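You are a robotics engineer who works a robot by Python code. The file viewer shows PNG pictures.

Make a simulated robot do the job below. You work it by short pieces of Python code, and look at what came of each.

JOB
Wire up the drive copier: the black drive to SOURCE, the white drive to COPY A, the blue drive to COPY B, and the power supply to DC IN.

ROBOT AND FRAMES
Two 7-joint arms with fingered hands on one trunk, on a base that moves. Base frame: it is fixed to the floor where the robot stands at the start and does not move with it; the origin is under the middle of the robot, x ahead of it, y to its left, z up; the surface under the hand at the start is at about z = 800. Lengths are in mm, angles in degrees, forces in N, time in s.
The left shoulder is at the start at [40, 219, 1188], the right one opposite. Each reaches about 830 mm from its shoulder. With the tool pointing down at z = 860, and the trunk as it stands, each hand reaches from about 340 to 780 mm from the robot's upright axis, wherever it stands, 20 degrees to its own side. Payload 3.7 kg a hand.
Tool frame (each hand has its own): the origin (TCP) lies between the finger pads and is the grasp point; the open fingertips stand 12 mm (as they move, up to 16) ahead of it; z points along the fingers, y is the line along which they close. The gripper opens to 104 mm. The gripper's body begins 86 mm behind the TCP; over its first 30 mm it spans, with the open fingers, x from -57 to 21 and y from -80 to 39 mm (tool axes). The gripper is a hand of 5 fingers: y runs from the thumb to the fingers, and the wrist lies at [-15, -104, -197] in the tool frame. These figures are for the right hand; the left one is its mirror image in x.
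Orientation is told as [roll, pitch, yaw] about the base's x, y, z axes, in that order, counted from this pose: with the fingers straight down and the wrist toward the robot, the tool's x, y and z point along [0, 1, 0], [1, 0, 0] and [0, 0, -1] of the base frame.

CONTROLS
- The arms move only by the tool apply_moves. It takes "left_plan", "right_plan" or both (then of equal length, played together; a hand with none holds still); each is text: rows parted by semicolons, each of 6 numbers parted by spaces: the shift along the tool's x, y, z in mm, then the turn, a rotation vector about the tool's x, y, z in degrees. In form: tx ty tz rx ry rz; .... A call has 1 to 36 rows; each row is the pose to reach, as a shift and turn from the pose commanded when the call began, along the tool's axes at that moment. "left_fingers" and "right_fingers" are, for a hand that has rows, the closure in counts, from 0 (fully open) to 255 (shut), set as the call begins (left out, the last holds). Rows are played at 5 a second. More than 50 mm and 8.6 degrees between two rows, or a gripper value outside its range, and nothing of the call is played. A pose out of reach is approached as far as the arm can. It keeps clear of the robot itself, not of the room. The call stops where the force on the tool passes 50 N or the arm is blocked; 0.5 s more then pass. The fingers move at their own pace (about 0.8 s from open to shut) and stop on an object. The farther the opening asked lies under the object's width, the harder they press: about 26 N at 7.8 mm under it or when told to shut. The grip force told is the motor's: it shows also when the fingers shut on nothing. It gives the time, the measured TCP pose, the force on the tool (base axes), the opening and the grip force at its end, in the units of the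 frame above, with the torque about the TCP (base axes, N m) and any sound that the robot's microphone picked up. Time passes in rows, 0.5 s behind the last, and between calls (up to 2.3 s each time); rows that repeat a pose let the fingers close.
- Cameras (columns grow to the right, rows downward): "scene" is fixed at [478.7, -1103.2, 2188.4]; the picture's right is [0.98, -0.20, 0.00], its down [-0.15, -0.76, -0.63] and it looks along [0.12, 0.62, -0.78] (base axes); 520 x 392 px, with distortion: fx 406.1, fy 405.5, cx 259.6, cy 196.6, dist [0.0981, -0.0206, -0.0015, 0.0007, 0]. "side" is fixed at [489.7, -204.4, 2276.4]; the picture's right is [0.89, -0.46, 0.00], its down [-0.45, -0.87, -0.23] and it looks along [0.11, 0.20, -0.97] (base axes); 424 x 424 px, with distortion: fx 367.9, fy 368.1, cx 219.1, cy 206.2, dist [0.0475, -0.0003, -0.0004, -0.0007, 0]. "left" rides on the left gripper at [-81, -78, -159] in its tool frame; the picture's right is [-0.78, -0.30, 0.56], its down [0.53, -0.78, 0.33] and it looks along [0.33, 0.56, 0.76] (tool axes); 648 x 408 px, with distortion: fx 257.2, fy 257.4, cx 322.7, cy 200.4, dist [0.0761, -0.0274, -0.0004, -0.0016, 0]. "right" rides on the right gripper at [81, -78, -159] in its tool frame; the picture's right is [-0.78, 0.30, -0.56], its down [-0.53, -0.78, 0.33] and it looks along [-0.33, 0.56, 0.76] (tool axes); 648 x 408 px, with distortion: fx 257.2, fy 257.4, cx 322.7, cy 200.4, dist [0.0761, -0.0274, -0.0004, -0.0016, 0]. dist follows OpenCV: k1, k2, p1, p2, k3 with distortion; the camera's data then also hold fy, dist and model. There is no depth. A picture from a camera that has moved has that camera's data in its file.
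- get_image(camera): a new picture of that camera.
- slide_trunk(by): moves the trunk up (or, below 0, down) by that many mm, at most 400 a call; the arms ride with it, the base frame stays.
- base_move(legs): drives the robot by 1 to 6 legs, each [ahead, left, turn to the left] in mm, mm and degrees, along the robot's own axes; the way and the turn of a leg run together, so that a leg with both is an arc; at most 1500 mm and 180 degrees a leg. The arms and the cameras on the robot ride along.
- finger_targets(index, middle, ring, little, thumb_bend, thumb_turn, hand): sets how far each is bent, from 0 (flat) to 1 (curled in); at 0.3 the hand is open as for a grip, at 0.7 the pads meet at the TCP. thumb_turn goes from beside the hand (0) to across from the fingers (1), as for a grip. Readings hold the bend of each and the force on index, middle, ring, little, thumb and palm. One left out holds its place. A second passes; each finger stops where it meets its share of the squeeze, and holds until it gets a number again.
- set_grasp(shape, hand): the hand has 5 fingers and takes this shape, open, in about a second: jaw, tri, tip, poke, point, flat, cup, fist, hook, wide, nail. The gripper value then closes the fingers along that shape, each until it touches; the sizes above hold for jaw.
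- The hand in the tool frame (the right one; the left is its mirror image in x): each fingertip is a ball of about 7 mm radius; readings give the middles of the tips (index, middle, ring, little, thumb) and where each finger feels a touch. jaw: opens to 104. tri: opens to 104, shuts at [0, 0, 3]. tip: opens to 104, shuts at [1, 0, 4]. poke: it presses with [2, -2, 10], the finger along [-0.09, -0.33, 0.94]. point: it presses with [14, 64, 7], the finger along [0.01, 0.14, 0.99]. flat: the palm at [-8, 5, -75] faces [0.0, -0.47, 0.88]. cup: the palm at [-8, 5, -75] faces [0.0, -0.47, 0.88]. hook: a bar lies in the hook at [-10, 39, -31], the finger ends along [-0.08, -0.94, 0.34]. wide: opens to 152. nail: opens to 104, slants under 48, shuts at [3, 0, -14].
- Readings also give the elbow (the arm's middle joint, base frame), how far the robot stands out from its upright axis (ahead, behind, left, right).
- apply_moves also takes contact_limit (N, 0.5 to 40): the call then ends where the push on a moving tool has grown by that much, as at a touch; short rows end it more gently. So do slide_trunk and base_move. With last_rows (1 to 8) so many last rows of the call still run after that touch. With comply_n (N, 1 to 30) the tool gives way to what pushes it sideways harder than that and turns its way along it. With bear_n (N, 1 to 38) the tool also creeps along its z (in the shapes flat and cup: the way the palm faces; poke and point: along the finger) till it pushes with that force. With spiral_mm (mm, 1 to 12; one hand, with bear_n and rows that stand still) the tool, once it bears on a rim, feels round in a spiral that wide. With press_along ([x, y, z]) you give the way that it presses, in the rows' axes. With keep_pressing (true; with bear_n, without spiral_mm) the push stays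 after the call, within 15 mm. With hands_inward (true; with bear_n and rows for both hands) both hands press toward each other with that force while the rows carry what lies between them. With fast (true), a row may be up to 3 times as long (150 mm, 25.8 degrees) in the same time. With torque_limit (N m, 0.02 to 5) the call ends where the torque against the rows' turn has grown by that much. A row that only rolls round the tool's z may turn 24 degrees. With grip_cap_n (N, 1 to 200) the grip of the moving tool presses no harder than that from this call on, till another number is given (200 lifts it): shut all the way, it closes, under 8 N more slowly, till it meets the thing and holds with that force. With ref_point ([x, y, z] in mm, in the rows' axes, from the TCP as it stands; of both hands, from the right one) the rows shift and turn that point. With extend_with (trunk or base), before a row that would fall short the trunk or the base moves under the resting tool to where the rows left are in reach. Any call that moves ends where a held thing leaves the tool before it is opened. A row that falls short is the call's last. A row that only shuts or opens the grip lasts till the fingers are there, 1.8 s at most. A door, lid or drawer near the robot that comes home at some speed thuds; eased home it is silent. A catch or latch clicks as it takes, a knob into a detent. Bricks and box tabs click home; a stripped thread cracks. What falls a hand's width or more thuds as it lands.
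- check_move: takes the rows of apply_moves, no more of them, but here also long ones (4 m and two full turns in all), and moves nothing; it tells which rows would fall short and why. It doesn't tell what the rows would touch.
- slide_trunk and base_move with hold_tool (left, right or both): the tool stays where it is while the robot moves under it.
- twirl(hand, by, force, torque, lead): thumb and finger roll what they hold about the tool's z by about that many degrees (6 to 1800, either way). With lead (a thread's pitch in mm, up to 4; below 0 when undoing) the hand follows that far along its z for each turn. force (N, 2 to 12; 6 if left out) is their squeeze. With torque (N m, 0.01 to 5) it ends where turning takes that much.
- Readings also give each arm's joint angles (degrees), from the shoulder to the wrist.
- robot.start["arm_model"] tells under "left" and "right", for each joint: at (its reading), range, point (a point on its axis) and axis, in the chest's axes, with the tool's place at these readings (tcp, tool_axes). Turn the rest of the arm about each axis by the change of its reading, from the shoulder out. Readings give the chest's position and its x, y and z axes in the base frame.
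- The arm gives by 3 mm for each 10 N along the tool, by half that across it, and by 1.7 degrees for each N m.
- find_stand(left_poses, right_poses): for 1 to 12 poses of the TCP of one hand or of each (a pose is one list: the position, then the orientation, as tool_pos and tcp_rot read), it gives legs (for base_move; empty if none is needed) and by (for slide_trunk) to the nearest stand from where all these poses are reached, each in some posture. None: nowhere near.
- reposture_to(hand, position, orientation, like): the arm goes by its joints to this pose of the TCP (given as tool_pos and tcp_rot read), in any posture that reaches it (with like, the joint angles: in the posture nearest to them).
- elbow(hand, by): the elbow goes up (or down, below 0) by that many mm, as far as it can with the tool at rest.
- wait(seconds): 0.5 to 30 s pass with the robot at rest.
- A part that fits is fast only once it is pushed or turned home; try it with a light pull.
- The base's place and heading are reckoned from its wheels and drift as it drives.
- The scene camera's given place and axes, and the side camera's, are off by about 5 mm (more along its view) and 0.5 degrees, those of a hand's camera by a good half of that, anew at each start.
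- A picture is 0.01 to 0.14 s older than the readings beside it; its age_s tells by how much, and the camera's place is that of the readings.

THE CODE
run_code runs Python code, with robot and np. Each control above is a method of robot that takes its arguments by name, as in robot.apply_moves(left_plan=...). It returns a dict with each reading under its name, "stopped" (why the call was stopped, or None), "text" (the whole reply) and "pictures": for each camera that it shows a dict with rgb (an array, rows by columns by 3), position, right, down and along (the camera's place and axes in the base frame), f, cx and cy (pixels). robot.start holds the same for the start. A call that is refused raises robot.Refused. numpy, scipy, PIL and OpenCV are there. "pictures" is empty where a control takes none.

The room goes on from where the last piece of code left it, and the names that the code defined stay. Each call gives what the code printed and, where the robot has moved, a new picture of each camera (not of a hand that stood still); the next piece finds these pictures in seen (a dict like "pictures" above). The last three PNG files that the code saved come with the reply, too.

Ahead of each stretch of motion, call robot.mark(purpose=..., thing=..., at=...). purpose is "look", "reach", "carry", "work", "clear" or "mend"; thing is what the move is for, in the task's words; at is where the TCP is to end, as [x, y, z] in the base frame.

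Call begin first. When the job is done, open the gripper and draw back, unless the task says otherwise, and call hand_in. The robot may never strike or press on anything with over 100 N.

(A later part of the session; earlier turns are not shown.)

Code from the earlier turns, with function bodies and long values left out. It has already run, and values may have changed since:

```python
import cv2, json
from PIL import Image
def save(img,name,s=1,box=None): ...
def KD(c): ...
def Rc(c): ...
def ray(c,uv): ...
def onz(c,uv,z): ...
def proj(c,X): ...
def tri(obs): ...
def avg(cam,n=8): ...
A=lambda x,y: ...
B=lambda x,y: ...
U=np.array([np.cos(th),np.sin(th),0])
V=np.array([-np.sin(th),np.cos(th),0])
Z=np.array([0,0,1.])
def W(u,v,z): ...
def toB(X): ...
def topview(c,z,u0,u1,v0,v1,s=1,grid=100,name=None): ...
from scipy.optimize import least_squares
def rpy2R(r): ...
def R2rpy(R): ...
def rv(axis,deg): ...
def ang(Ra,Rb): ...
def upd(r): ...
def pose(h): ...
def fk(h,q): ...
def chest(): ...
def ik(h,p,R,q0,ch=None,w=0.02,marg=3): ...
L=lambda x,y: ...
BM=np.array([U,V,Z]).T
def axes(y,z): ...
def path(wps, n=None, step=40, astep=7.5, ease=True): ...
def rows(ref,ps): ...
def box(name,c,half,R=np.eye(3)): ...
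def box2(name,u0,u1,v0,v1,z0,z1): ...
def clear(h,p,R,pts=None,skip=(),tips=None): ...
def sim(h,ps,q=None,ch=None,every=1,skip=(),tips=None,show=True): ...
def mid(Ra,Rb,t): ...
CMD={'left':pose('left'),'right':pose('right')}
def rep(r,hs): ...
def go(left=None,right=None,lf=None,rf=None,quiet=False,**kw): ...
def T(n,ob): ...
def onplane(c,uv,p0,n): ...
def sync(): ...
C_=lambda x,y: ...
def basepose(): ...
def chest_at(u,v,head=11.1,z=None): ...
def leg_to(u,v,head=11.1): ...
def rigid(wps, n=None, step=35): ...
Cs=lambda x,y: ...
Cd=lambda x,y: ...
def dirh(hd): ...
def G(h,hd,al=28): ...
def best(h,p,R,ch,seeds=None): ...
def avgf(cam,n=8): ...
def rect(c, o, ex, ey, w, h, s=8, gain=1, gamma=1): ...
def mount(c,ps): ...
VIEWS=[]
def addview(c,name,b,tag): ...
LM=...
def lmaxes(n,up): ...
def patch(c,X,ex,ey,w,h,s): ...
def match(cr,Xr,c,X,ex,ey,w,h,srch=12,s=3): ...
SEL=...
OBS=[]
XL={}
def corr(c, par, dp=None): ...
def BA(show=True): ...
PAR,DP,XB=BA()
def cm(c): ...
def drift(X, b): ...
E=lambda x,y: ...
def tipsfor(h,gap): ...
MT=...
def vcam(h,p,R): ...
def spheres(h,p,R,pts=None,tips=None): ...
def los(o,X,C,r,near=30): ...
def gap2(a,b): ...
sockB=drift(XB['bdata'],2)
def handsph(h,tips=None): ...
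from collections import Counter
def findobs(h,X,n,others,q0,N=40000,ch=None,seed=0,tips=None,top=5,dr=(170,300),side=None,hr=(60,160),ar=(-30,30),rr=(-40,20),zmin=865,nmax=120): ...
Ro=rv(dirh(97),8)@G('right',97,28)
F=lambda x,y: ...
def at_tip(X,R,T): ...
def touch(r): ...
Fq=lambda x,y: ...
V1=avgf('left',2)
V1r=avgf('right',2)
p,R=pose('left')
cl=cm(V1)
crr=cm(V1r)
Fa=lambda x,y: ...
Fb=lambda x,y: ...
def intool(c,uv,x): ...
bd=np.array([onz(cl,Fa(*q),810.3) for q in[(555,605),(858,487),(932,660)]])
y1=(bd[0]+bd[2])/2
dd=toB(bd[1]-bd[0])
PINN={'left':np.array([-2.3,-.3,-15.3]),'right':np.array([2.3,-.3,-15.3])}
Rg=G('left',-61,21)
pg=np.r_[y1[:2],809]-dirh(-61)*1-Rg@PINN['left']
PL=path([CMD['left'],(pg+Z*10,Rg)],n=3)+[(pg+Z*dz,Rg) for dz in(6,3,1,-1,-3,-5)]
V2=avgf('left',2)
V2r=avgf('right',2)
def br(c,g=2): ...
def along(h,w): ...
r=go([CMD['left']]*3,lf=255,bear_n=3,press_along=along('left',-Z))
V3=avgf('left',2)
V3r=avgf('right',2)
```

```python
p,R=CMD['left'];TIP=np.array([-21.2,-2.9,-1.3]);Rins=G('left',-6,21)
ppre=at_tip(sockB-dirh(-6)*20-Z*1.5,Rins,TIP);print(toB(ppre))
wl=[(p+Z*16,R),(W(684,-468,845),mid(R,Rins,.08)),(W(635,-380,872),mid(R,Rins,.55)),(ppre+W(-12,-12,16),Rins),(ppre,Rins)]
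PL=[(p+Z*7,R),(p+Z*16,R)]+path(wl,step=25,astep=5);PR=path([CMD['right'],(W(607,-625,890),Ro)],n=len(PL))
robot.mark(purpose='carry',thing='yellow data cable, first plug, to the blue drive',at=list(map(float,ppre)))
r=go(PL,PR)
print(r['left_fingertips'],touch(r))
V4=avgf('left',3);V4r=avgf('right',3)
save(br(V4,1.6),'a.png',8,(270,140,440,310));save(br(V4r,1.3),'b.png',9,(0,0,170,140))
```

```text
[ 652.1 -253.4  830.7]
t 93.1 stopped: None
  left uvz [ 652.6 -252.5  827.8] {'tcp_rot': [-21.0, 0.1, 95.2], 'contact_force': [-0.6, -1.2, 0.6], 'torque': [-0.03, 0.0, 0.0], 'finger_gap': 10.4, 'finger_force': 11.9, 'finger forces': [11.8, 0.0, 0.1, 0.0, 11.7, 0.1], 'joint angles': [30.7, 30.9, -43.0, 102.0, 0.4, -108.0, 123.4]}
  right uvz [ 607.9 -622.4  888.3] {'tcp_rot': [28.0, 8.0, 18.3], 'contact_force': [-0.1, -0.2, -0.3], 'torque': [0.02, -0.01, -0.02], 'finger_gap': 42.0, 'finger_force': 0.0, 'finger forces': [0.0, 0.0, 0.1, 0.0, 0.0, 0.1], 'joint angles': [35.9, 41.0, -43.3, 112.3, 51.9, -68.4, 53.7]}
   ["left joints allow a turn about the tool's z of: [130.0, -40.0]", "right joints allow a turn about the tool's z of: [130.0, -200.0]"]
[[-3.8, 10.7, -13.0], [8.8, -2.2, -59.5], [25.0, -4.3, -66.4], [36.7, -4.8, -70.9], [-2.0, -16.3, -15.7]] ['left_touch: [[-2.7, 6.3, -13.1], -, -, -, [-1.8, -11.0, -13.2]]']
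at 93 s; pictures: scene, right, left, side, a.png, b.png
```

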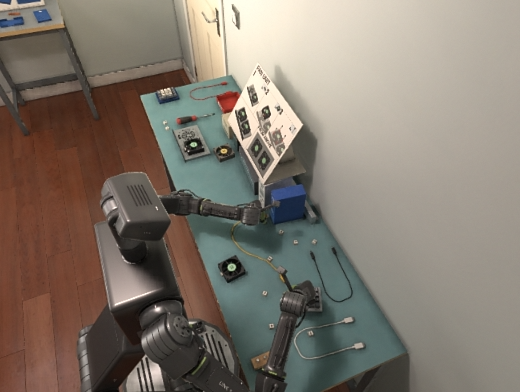

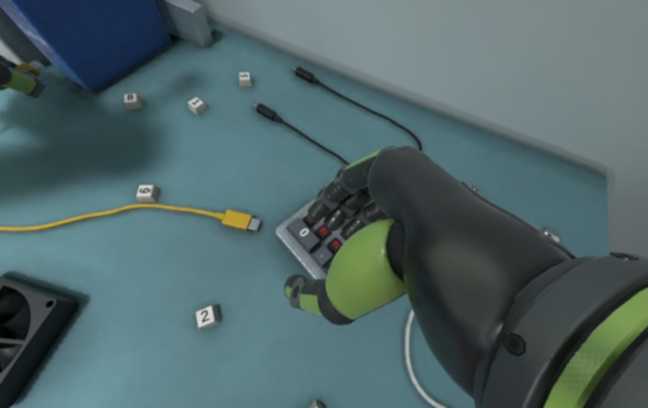

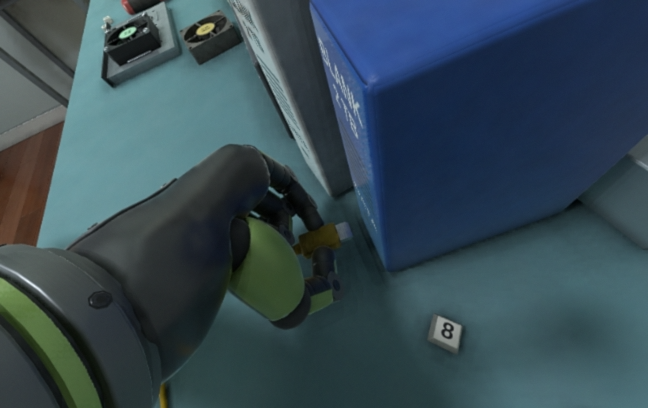

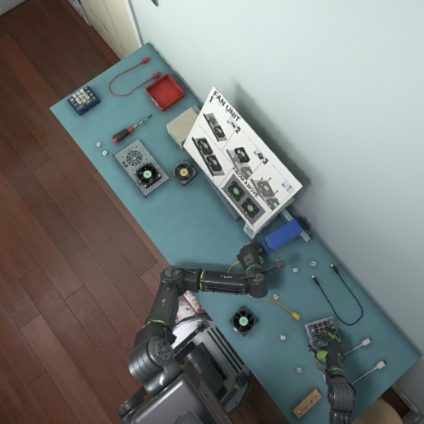

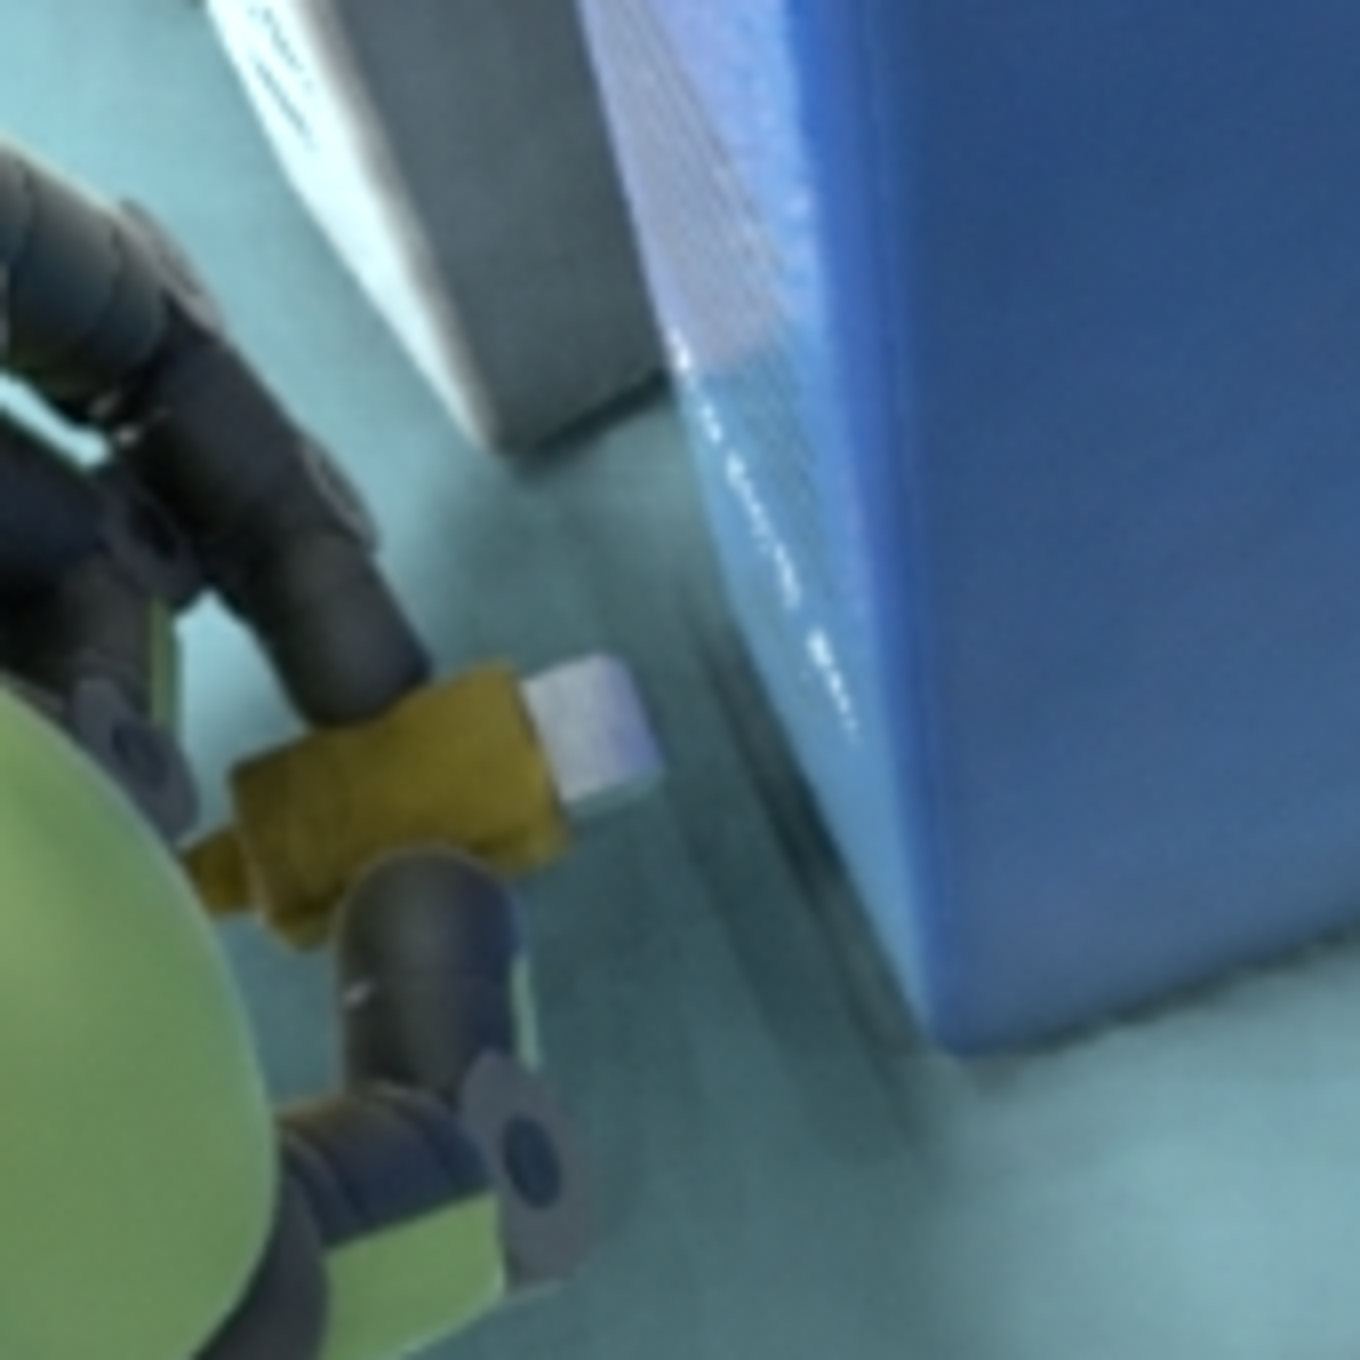

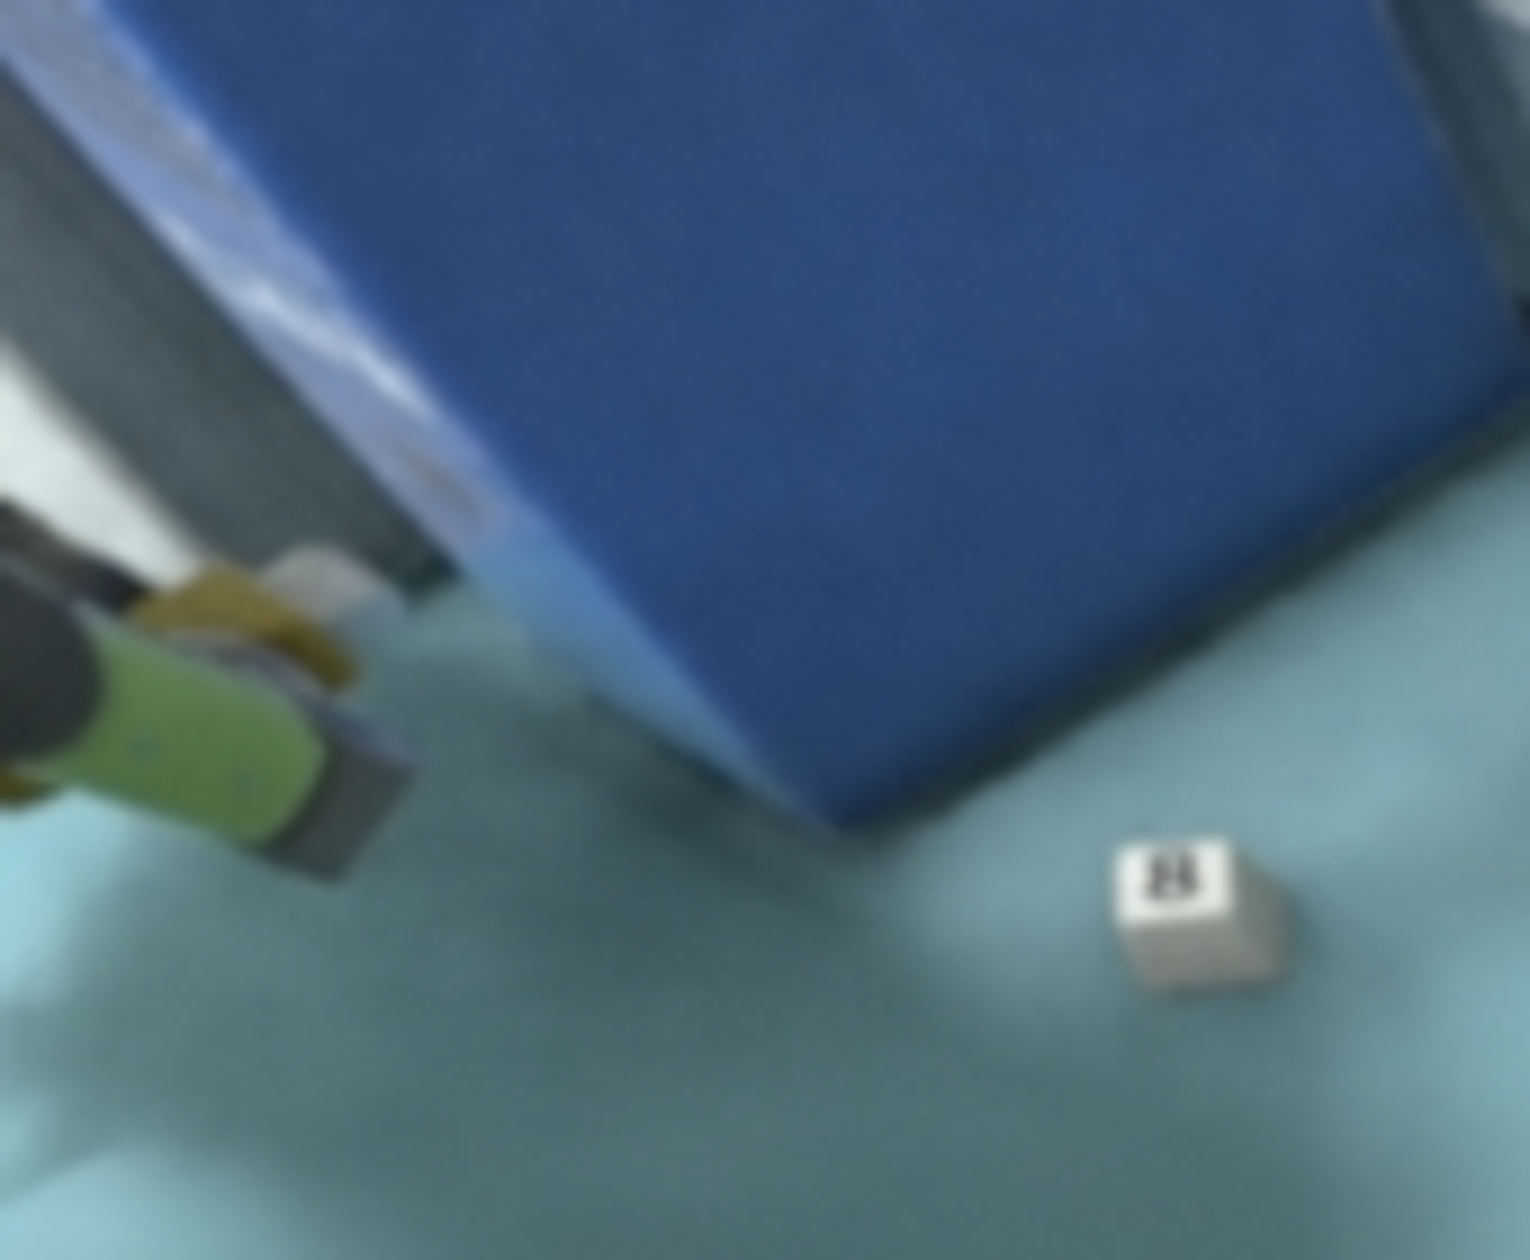

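```python
REF={}
for k,(iv,off,wh,oth_) in SEL.items():
    X,n,up,sz=LM[k];REF[k]=dict(iv=iv,n=n,up=up,wh=wh,uv=[o[2] for o in OBS if o[0]==iv and o[1]==k][0])
def cv_(i): return corr(VIEWS[i],PAR,DP.get(i))
def newlm(k,iv,uv,X0,n,up,wh):
    X=onplane(cv_(iv),uv,X0,n);XL[k]=X;XB[k]=X;REF[k]=dict(iv=iv,n=n,up=up,wh=wh,uv=np.array(uv,float));OBS.append((iv,k,np.array(uv,float)))
def track(j,keys,thr=.85,srch=8,verbose=True):
    c=cv_(j);o=[]
    for k in keys:
        rf=REF[k]
        if j==rf['iv']: continue
        X=XB[k];dv=c['position']-X
        if -dv@c['along']<.3*np.linalg.norm(dv) or dv@rf['n']<.1*np.linalg.norm(dv): continue
        uv=proj(c,X)
        if not(8<uv[0]<640 and 8<uv[1]<400): continue
        cr_=cv_(rf['iv']);Xr=onplane(cr_,rf['uv'],X,rf['n']);ex,ey=lmaxes(rf['n'],rf['up'])
        uv,sc=match(cr_,Xr,c,X,ex,ey,*rf['wh'],srch=srch)
        if sc>thr:
            OBS[:]=[x for x in OBS if not(x[0]==j and x[1]==k)];OBS.append((j,k,uv))
        if sc>.6: o.append('%s %.2f%s'%(k,sc,'' if sc>thr else '-'))
    if verbose: print(j,VIEWS[j]['tag'],VIEWS[j]['name'],o)
for tag,c in(('V1',V1),('V1',V1r),('V2',V2),('V2',V2r),('V4',V4),('V4',V4r)): addview(c,c['name'],2,tag)
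print(len(VIEWS))
# extra marks
newlm('k2',19,(206.5,316),W(530,-570,810.5),Z,U,(13,13))
newlm('kp0',12,L(1376,715),W(610,-630,826),Z,U,(16,16))
newlm('kpnum',14,(578,251),W(712,-635,826),Z,U,(16,16))
newlm('nfan',13,proj(cv_(13),W(452,-421,826)),W(452,-421,826),Z,U,(36,36))
newlm('bsock',5,proj(cv_(5),W(692.5,-269.5,843.5)),XB['bdata'],-dirh(-6),Z,(20,12))
newlm('wsock',5,proj(cv_(5),W(677.8,-187,842)),XB['wdata'],-dirh(4),Z,(20,12))
for j in range(len(VIEWS)):
    ks=['k2','kp0','kpnum','nfan','bsock','wsock']+(['k1','k5','k8','bk1','bk2','bblank','wblank','ofan'] if j>=14 else [])+(['k9','y2'] if 14<=j<18 else [])
    track(j,ks)
cnt=Counter(o[1] for o in OBS);print(cnt)
OBS[:]=[o for o in OBS if cnt[o[1]]>1]
XL.update(XB);PAR,DP,XB=BA()
for k in XB: print(k,toB(XB[k]))
```

```text
20
0 S0 left []
1 S0 right ['kp0 0.84-', 'nfan 0.98']
2 S1 left ['wsock 0.95']
3 S1 right ['bsock 0.98', 'wsock 1.00']
4 S2 left ['wsock 0.95']
5 S2 right []
6 S3 left ['wsock 0.95']
7 S3 right ['bsock 0.99', 'wsock 1.00']
8 S4 left []
9 S4 right []
10 S6 left []
11 S6 right []
12 S7 left ['kpnum 0.97']
13 S7 right ['kp0 0.84-']
14 V1 left ['kp0 0.80-', 'wsock 0.99', 'k5 0.94', 'bk1 0.90', 'bk2 0.93', 'k9 0.91', 'y2 0.66-']
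15 V1 right ['k2 0.97', 'kp0 0.94', 'kpnum 0.84-', 'k5 0.85-', 'bk1 0.73-', 'bk2 0.68-', 'k9 0.88', 'y2 0.86']
16 V2 left ['kpnum 0.99', 'k5 0.91', 'bk1 0.89', 'bk2 0.93', 'k9 0.90']
17 V2 right ['k2 0.97', 'kp0 0.94', 'kpnum 0.82-', 'k5 0.82-', 'bk1 0.70-', 'bk2 0.67-', 'k9 0.91', 'y2 0.79-']
18 V4 left ['k8 0.82-', 'bblank 0.95', 'ofan 0.94']
19 V4 right ['kp0 0.98', 'k1 0.96', 'k5 0.88', 'k8 0.96', 'bk1 0.82-', 'bk2 0.77-']
Counter({'k9': 8, 'wsock': 7, 'k1': 6, 'k5': 6, 'bk1': 6, 'k8': 5, 'ofan': 5, 'cpa': 5, 'cpb': 5, 'wblank': 5, 'bblank': 5, 'bk2': 5, 'y1': 4, 'y2': 4, 'dcin': 4, 'src': 4, 'kp0': 4, 'wdata': 3, 'bdata': 3, 'k2': 3, 'kpnum': 3, 'bsock': 3, 'nfan': 2})
{'m': {'left': array([ 1.58,  1.55,  1.76, -0.4 , -0.1 , -0.16]), 'right': array([ 2.73, -0.45,  4.63, -0.13,  0.31,  0.09])}, 'b': {1: array([ 0.99,  0.24, -0.12]), 2: array([ 3.96, -7.91, -0.18])}} 
sd [0.86 0.93 1.11 0.11 0.11 0.13 1.12 1.28 1.3  0.11 0.11 0.12 1.07 1.57 0.13 1.22 1.73 0.12] 
rms px 0.060160081006145144 dp rms [0.44 0.28 0.4  0.04 0.05 0.03]
bblank [ 693.4 -271.5  947.5]
bdata [ 693.4 -270.3  856.9]
bk1 [ 771.6 -489.1  807.1]
bk2 [ 859.7 -501.8  805.9]
bsock [ 694.4 -269.1  840.9]
cpa [679.5 -29.3 855.6]
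cpb [675.5 -86.1 855.7]
dcin [686.6  83.5 858.1]
k1 [ 736.5 -411.   809.9]
k2 [ 536.4 -569.8  809.1]
k5 [ 807.7 -436.1  809.8]
k8 [ 703.4 -343.9  809.8]
k9 [ 607.7 -443.9  809.7]
kp0 [ 636.7 -613.7  830.4]
kpnum [ 711.5 -635.   828.9]
nfan [ 452.1 -421.7  824.9]
ofan [636.6 176.2 825.7]
src [682.8  28.2 858.1]
wblank [ 678.7 -186.5  947.3]
wdata [ 678.5 -187.4  853.5]
wsock [ 678.8 -187.   839.9]
y1 [ 694.9 -497.7  810. ]
y2 [ 619.2 -537.5  809.4]
at 93 s; pictures: none, as the robot has not moved
```

```python
def boxedges(x0,x1,hw,hh):
    P_=lambda i,j,k:np.array([(x0,x1)[i],hw*(2*j-1),hh*(2*k-1)]);E_=[]
    for a in(0,1):
        for b in(0,1): E_+=[(P_(0,a,b),P_(1,a,b)),(P_(a,0,b),P_(a,1,b)),(P_(a,b,0),P_(a,b,1))]
    return E_
DIM=dict(L=27.,Wd=17.,H=8.5,sl=9.,sw=12.,sh=4.5)
def plugedges(): d=DIM;return boxedges(-d['L']-d['sl'],-d['sl'],d['Wd']/2,d['H']/2)+boxedges(-d['sl'],0,d['sw']/2,d['sh']/2)
def Rp(hd,pitch=0,roll=0): return BM@rv([0,0,1],hd)@rv([0,1,0],-pitch)@rv([1,0,0],roll)
def crop(c,ctr,half=(32,26),s=14,gain=1.6,lines=(),pts_=()):
    x0,y0=int(round(ctr[0]-half[0])),int(round(ctr[1]-half[1]))
    M=np.array([[1/s,0,x0+.5/s-.5],[0,1/s,y0+.5/s-.5]])
    im=cv2.warpAffine(c['f32'],M,(2*half[0]*s,2*half[1]*s),flags=cv2.INTER_LANCZOS4|cv2.WARP_INVERSE_MAP)
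    im=np.ascontiguousarray((255*np.clip(im/255*gain,0,1)**.85).astype(np.uint8))
    f=lambda X:tuple(int(round(v)) for v in((proj(c,X)-[x0,y0]+.5)*s-.5)*16)
    for a,b,col in lines: cv2.line(im,f(a),f(b),col,1,cv2.LINE_AA,4)
    for a,col in pts_: cv2.circle(im,f(a),3*16,col,1,cv2.LINE_AA,4)
    return im,(lambda x,y:np.array([x0+(x+.5)/s-.5,y0+(y+.5)/s-.5]))
def pluglines(tip,R,col=(255,0,0)): return [(tip+R@a,tip+R@b,col) for a,b in plugedges()]
def socklines(X,d,col=(0,255,0),w=12.6,h=5):
    e=np.cross(Z,d);q=[X+e*w/2*i+Z*h/2*j for i,j in((1,1),(1,-1),(-1,-1),(-1,1))];return [(q[i],q[(i+1)%4],col) for i in range(4)]
cs_=[cv_(16),cv_(17),cv_(18),cv_(19)]
t2=np.r_[XB['y1'][:2],0]
Rt=Rp(-60.5);t2=onz(cv_(16),Fa(620,520),809.8)+Rt@np.array([22.5,0,-4.25])
p,R=pose('left');t4=p+R@TIP;t4=t4+(cv_(18)['position']-cm(V4)['position'])
CR=[crop(c,proj(c,t-Rq@np.array([12,0,0])),s=12,half=(36,28),lines=pluglines(t,Rq)+(socklines(XB['bsock'],dirh(-6)) if i>1 else [])) for i,(c,t,Rq) in enumerate(zip(cs_,[t2,t2,t4,t4],[Rt,Rt,Rp(-6),Rp(-6)]))]
Image.fromarray(np.vstack([np.hstack([CR[0][0],CR[1][0]]),np.hstack([CR[2][0],CR[3][0]])])).save('a.png')
```

```text
at 93 s; pictures: a.png
```

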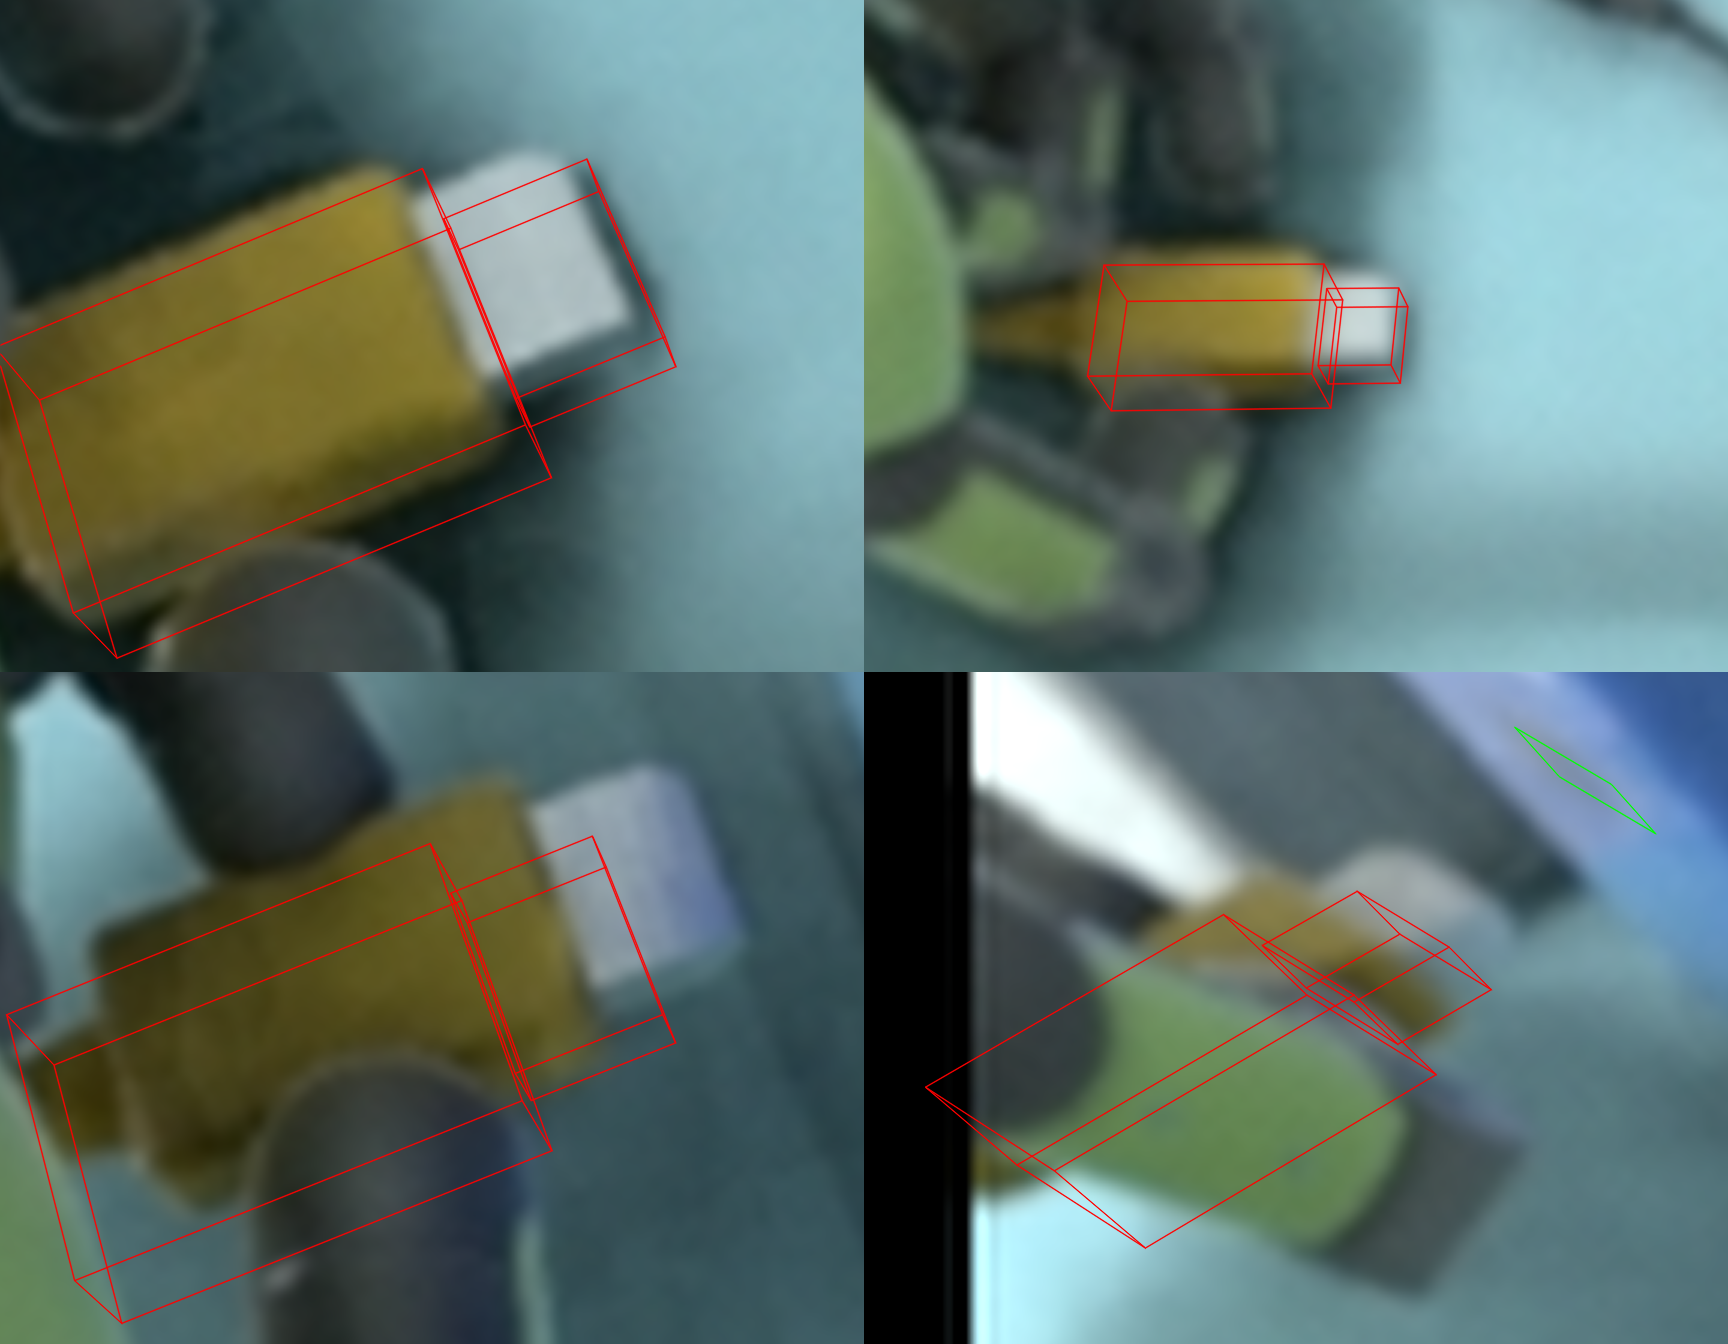

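```python
from scipy.ndimage import map_coordinates,gaussian_filter1d
def EDG(d):
    L_,w,h,sl,sw,sh=d['L'],d['Wd']/2,d['H']/2,d['sl'],d['sw']/2,d['sh']/2;x1=-sl;x0=-sl-L_;a=np.array
    return dict(sL=(a([x1+1.5,sw,sh]),a([-2,sw,sh])),sR=(a([x1+1.5,-sw,sh]),a([-2,-sw,sh])),sF=(a([0,sw-2,sh]),a([0,-sw+2,sh])),
      sRb=(a([x1+1.5,-sw,-sh]),a([-2,-sw,-sh])),sLb=(a([x1+1.5,sw,-sh]),a([-2,sw,-sh])),
      bL=(a([x0+2,w,h]),a([x1-2,w,h])),bR=(a([x0+2,-w,h]),a([x1-2,-w,h])),bRb=(a([x0+2,-w,-h]),a([x1-2,-w,-h])),bLb=(a([x0+2,w,-h]),a([x1-2,w,-h])),
      bF=(a([x1,w-3.5,h]),a([x1,-w+3.5,h])),bB=(a([x0,w-2,h]),a([x0,-w+2,h])))
def findedge(c,uv,nrm,rad):
    t=np.arange(-rad-1.5,rad+1.51,.125);xy=uv[None]+t[:,None]*nrm;tg=np.array([-nrm[1],nrm[0]])
    if 'sq' not in c: c['sq']=np.sqrt(c['f32']+4)
    pr=np.mean([[map_coordinates(c['sq'][...,k],[(xy+o*tg)[:,1],(xy+o*tg)[:,0]],order=3,prefilter=False,mode='nearest') for k in range(3)] for o in(-.7,0,.7)],0)
    g=np.linalg.norm(np.gradient(pr,axis=1),axis=0)*8;gw=g*np.exp(-.5*(t/(rad*1.1))**2);gw[np.abs(t)>rad]=0;i=gw.argmax()
    while 0<i<len(t)-1 and max(g[i-1],g[i+1])>g[i]: i+= 1 if g[i+1]>g[i-1] else -1
    return uv+t[i]*nrm,g[i]
def fitplug(views,x0,sel,free=(),prior=None,rads=(2.5,1.5,1.2),edges=EDG,dims=None):
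    # x0: tip xyz, heading, pitch, roll ; sel: per view list of (edge,t0,t1)
    dims=dims or DIM;x=np.r_[x0,[dims[k] for k in free]];pr=np.r_[x0,[dims[k] for k in free]];sg=np.r_[[20,20,20,10,4,3],[1.]*len(free)]
    if prior is not None: pr[:6],sg[:6]=prior
    def model(x): d=dict(dims);d.update(zip(free,x[6:]));return edges(d),Rp(*x[3:6])
    for rad in rads:
        E_,Rq=model(x);M=[]
        for vi,(c,ss) in enumerate(zip(views,sel)):
            for e,t0,t1 in ss:
                a,b=E_[e];ua,ub=proj(c,x[:3]+Rq@a),proj(c,x[:3]+Rq@b);tg=(ub-ua)/np.linalg.norm(ub-ua);n=np.array([-tg[1],tg[0]])
                for t in np.linspace(t0,t1,max(2,int(np.linalg.norm(ub-ua)*(t1-t0)/1.5))):
                    u,g=findedge(c,proj(c,x[:3]+Rq@(a+(b-a)*t)),n,rad);M.append((vi,e,t,u,n,g))
        def f(x):
            E_,Rq=model(x);return np.r_[[(proj(views[vi],x[:3]+Rq@(E_[e][0]+(E_[e][1]-E_[e][0])*t))-u)@n/.3 for vi,e,t,u,n,g in M],(x-pr)/sg]
        s=least_squares(f,x,loss='cauchy');x=s.x
    sd=np.sqrt(np.diag(np.linalg.inv(s.jac.T@s.jac)));res={}
    for m,rr_ in zip(M,s.fun): res.setdefault((m[0],m[1]),[]).append(rr_*.3)
    with np.printoptions(precision=2): print('tip',toB(x[:3]),'hpr',x[3:6],dict(zip(free,x[6:].round(2))),'sd',sd,'\n  res',{'%d%s'%k:round(float(np.median(v)),2) for k,v in res.items()})
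    return x
def init_from(obs,off,Rq):
    X,e=tri(obs);return X-Rq@np.array(off)
t2=init_from([(cs_[0],CR[0][1](522,262)),(cs_[1],CR[1][1](1348-864,312))],[-4.5,0,2.25],Rt)
t4=init_from([(cs_[2],CR[2][1](640,875-672)),(cs_[3],CR[3][1](1400-864,895-672))],[-4.5,0,2.25],Rp(-6))
full=lambda *e:[(k,0,1) for k in e]
x2=fitplug(cs_[:2],np.r_[t2,-60.5,0,0],[full('sL','sR','sF','bL','bF','bB')+[('bRb',.6,1)],full('sL','sR','sF','bF','bL')+[('bRb',.8,1)]],free=('L','Wd','H','sl','sw'),prior=(np.r_[t2,-60.5,0,0],[20,20,20,10,.1,.1]))
DIM.update(zip(('L','Wd','H','sl','sw'),x2[6:]))
x4=fitplug(cs_[2:],np.r_[t4,-6,0,0],[full('sL','sR','sF','bF','bB')+[('bL',0,.25),('bL',.8,1),('bRb',.85,1)],full('sL','sF','bF')+[('bL',.6,1),('bRb',.85,1)]])
CR=[crop(c,proj(c,x[:3]-Rp(*x[3:6])@np.array([12,0,0])),s=12,half=(36,28),lines=pluglines(x[:3],Rp(*x[3:6]))+(socklines(XB['bsock'],dirh(-6)) if i>1 else [])) for i,(c,x) in enumerate(zip(cs_,[x2,x2,x4,x4]))]
Image.fromarray(np.vstack([np.hstack([CR[0][0],CR[1][0]]),np.hstack([CR[2][0],CR[3][0]])])).save('a.png')
print(toB(XB['bsock']))
```

```text
tip [ 708.28 -509.69  804.57] hpr [-60.6   -0.01   0.  ] {'L': np.float64(27.94), 'Wd': np.float64(16.16), 'H': np.float64(8.93), 'sl': np.float64(9.17), 'sw': np.float64(12.39)} sd [0.33 0.28 0.87 0.3  0.1  0.1  0.18 0.51 1.12 0.13 0.17] 
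  res {'0sL': -0.04, '0sR': -0.03, '0sF': -0.03, '0bL': -0.05, '0bF': 0.02, '0bB': 0.02, '0bRb': 0.04, '1sL': 0.17, '1sR': -0.53, '1sF': 0.24, '1bF': 0.05, '1bL': 0.52, '1bRb': 1.27}
tip [ 680.95 -265.4   837.11] hpr [-7.24  1.62 -0.97] {} sd [0.08 0.26 0.37 0.68 1.08 1.45] 
  res {'0sL': 0.08, '0sR': -0.01, '0sF': -0.17, '0bF': 0.08, '0bB': 0.29, '0bL': -0.03, '0bRb': 0.58, '1sL': 0.09, '1sF': -0.04, '1bF': -0.71, '1bL': -0.13, '1bRb': 0.72}
[ 694.4 -269.1  840.9]
at 93 s; pictures: a.png
```

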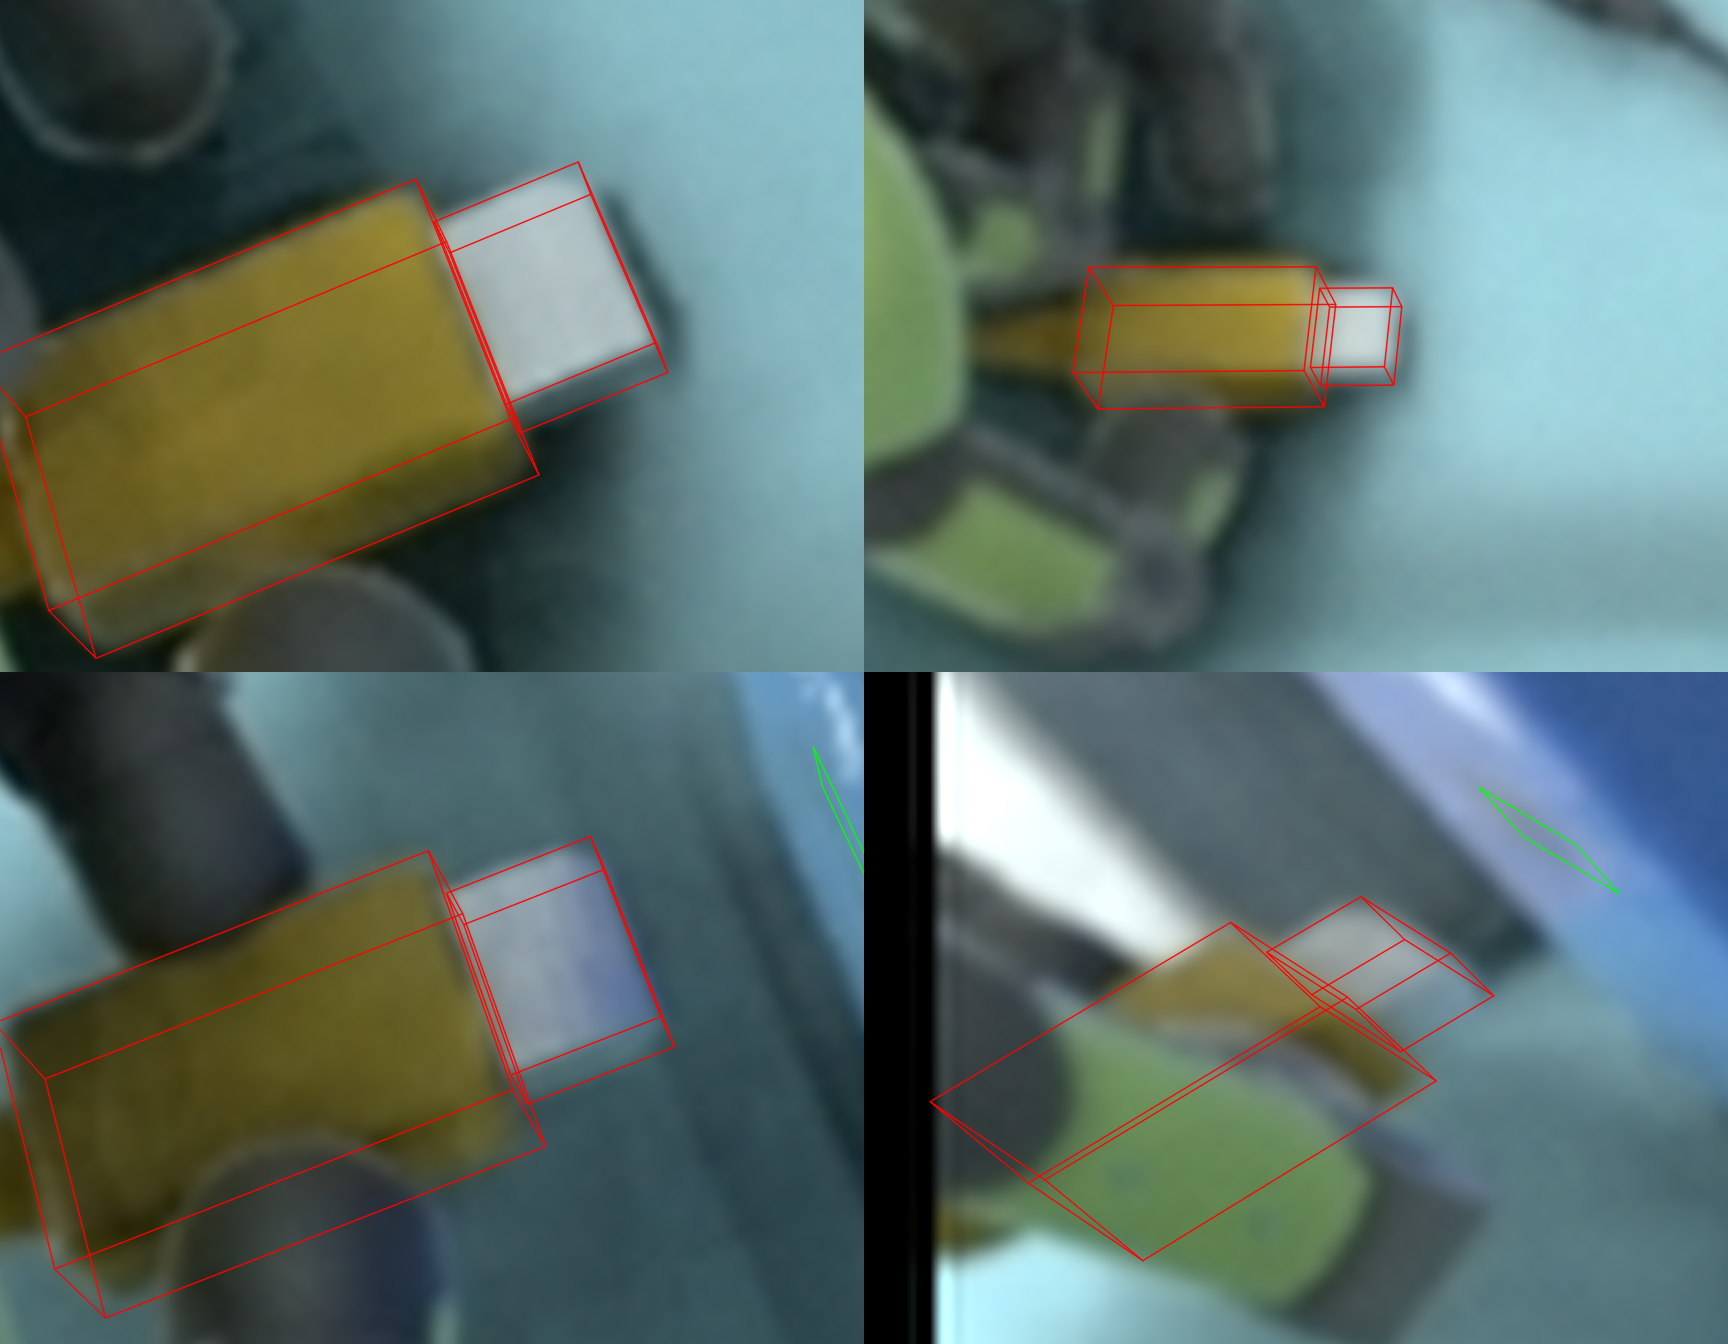

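```python
def sockc(c,X,d,w=12.6,h=5,show=None):
    ex=np.cross(d,Z);s=6;im=patch(c,X,ex,Z,26,16,s);yy,xx=np.mgrid[:im.shape[0],:im.shape[1]];xs=(xx+.5)/s-13;ys=8-(yy+.5)/s
    from scipy.special import erf
    def f(q):
        b=lambda t,a,sg:.5*(erf((t+a/2)/sg)-erf((t-a/2)/sg))
        return (q[2]+q[3]*xs+q[4]*ys-q[5]*b(xs-q[0],w,q[6])*b(ys-q[1],h,q[7])-im).ravel()
    q=least_squares(f,[0,0,np.median(im),0,0,np.median(im)-im.min(),1.5,1.5]).x
    return X+ex*q[0]+Z*q[1]
def lineheading(c,a,b,rad=3):
    ua,ub=proj(c,a),proj(c,b);tg=(ub-ua)/np.linalg.norm(ub-ua);n=np.array([-tg[1],tg[0]])
    Ps=np.array([toB(onz(c,findedge(c,proj(c,a+(b-a)*t),n,rad)[0],a[2])) for t in np.linspace(0,1,25)])
    m=Ps.mean(0);w=np.linalg.svd(Ps-m)[2][0];w*=np.sign(w@toB(b-a));return np.degrees(np.arctan2(w[1],w[0])),m,np.abs((Ps-m)@np.cross(w,[0,0,1])).max()
c=cv_(18);print('blue bottom edge',lineheading(c,onz(c,(400,268),801),onz(c,(560,208),801)))
c=cv_(19);print('blue bottom edge',lineheading(c,onz(c,(102,88),801),onz(c,(165,51),801)))
c=cv_(12);print('blue top edge',lineheading(c,onz(c,L(400,246),967),onz(c,L(550,90),967),2))
c=cv_(18);print('blue front top text row',toB(XB['bblank']))
db=dirh(-6.5);Xb=XB['bblank']*[1,1,0]+Z*841;Xb=Xb+np.cross(Z,db)*((XB['bsock']-Xb)@np.cross(Z,db))
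for j in(3,5,7): print('blue',j,toB(sockc(cv_(j),Xb,db)))
for j in(3,5,7,4,14): print('white',j,toB(sockc(cv_(j),XB['wsock'],dirh(4))))
dd=toB(XB['dcin']-XB['cpb']);hc=np.degrees(np.arctan2(dd[1],dd[0]))-90;print('copier heading',hc)
for k in('src','cpa','cpb'):
    for j in(4,10): print(k,j,toB(sockc(cv_(j),XB[k]*[1,1,0]+Z*841,dirh(hc))))
for j in(4,10): print('dcin',j,toB(sockc(cv_(j),XB['dcin']*[1,1,0]+Z*841,dirh(hc),5,5)))
ims=[rect(cv_(j),Xb+Z*20,np.cross(db,Z),Z,70,70,8,gain=1.5) for j in(5,7,19)]
for im in ims: cv2.line(im,(280,0),(280,560),(255,255,0),1);cv2.line(im,(0,440),(560,440),(255,255,0),1)
Image.fromarray(np.hstack(ims)).save('a.png');print(toB(Xb))
Image.fromarray(np.hstack([rect(cv_(j),XB['k9'],-V,U,60,60,8,gain=1.3) for j in(12,19)])).save('b.png')
```

```text
blue bottom edge (np.float64(-6.2278211572102045), array([ 760.7, -302.9,  801. ]), np.float64(1.4422914265519506))
blue bottom edge (np.float64(-7.2130416541048366), array([ 750.4, -307.5,  801. ]), np.float64(0.8081946864169913))
blue top edge (np.float64(-6.74340224795118), array([ 759.9, -252.9,  967. ]), np.float64(0.2138305673442029))
blue front top text row [ 693.4 -271.5  947.5]
blue 3 [ 693.7 -269.1  844.4]
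blue 5 [ 693.7 -268.9  844.2]
blue 7 [ 693.7 -268.8  844.3]
white 3 [ 678.8 -186.7  844.6]
white 5 [ 678.8 -186.3  844.5]
white 7 [ 678.8 -186.5  844.3]
white 4 [ 678.7 -186.   844.6]
white 14 [ 678.7 -186.2  844.3]
copier heading -3.7272053025290717
src 4 [682.8  28.1 845.7]
src 10 [682.8  28.1 845.6]
cpa 4 [679.5 -29.  844.8]
cpa 10 [679.5 -28.9 844.6]
cpb 4 [675.5 -86.  844.7]
cpb 10 [675.5 -85.8 844.5]
dcin 4 [686.5  82.7 846.1]
dcin 10 [686.5  83.  845.9]
[ 693.7 -269.   841. ]
at 93 s; pictures: a.png, b.png
```

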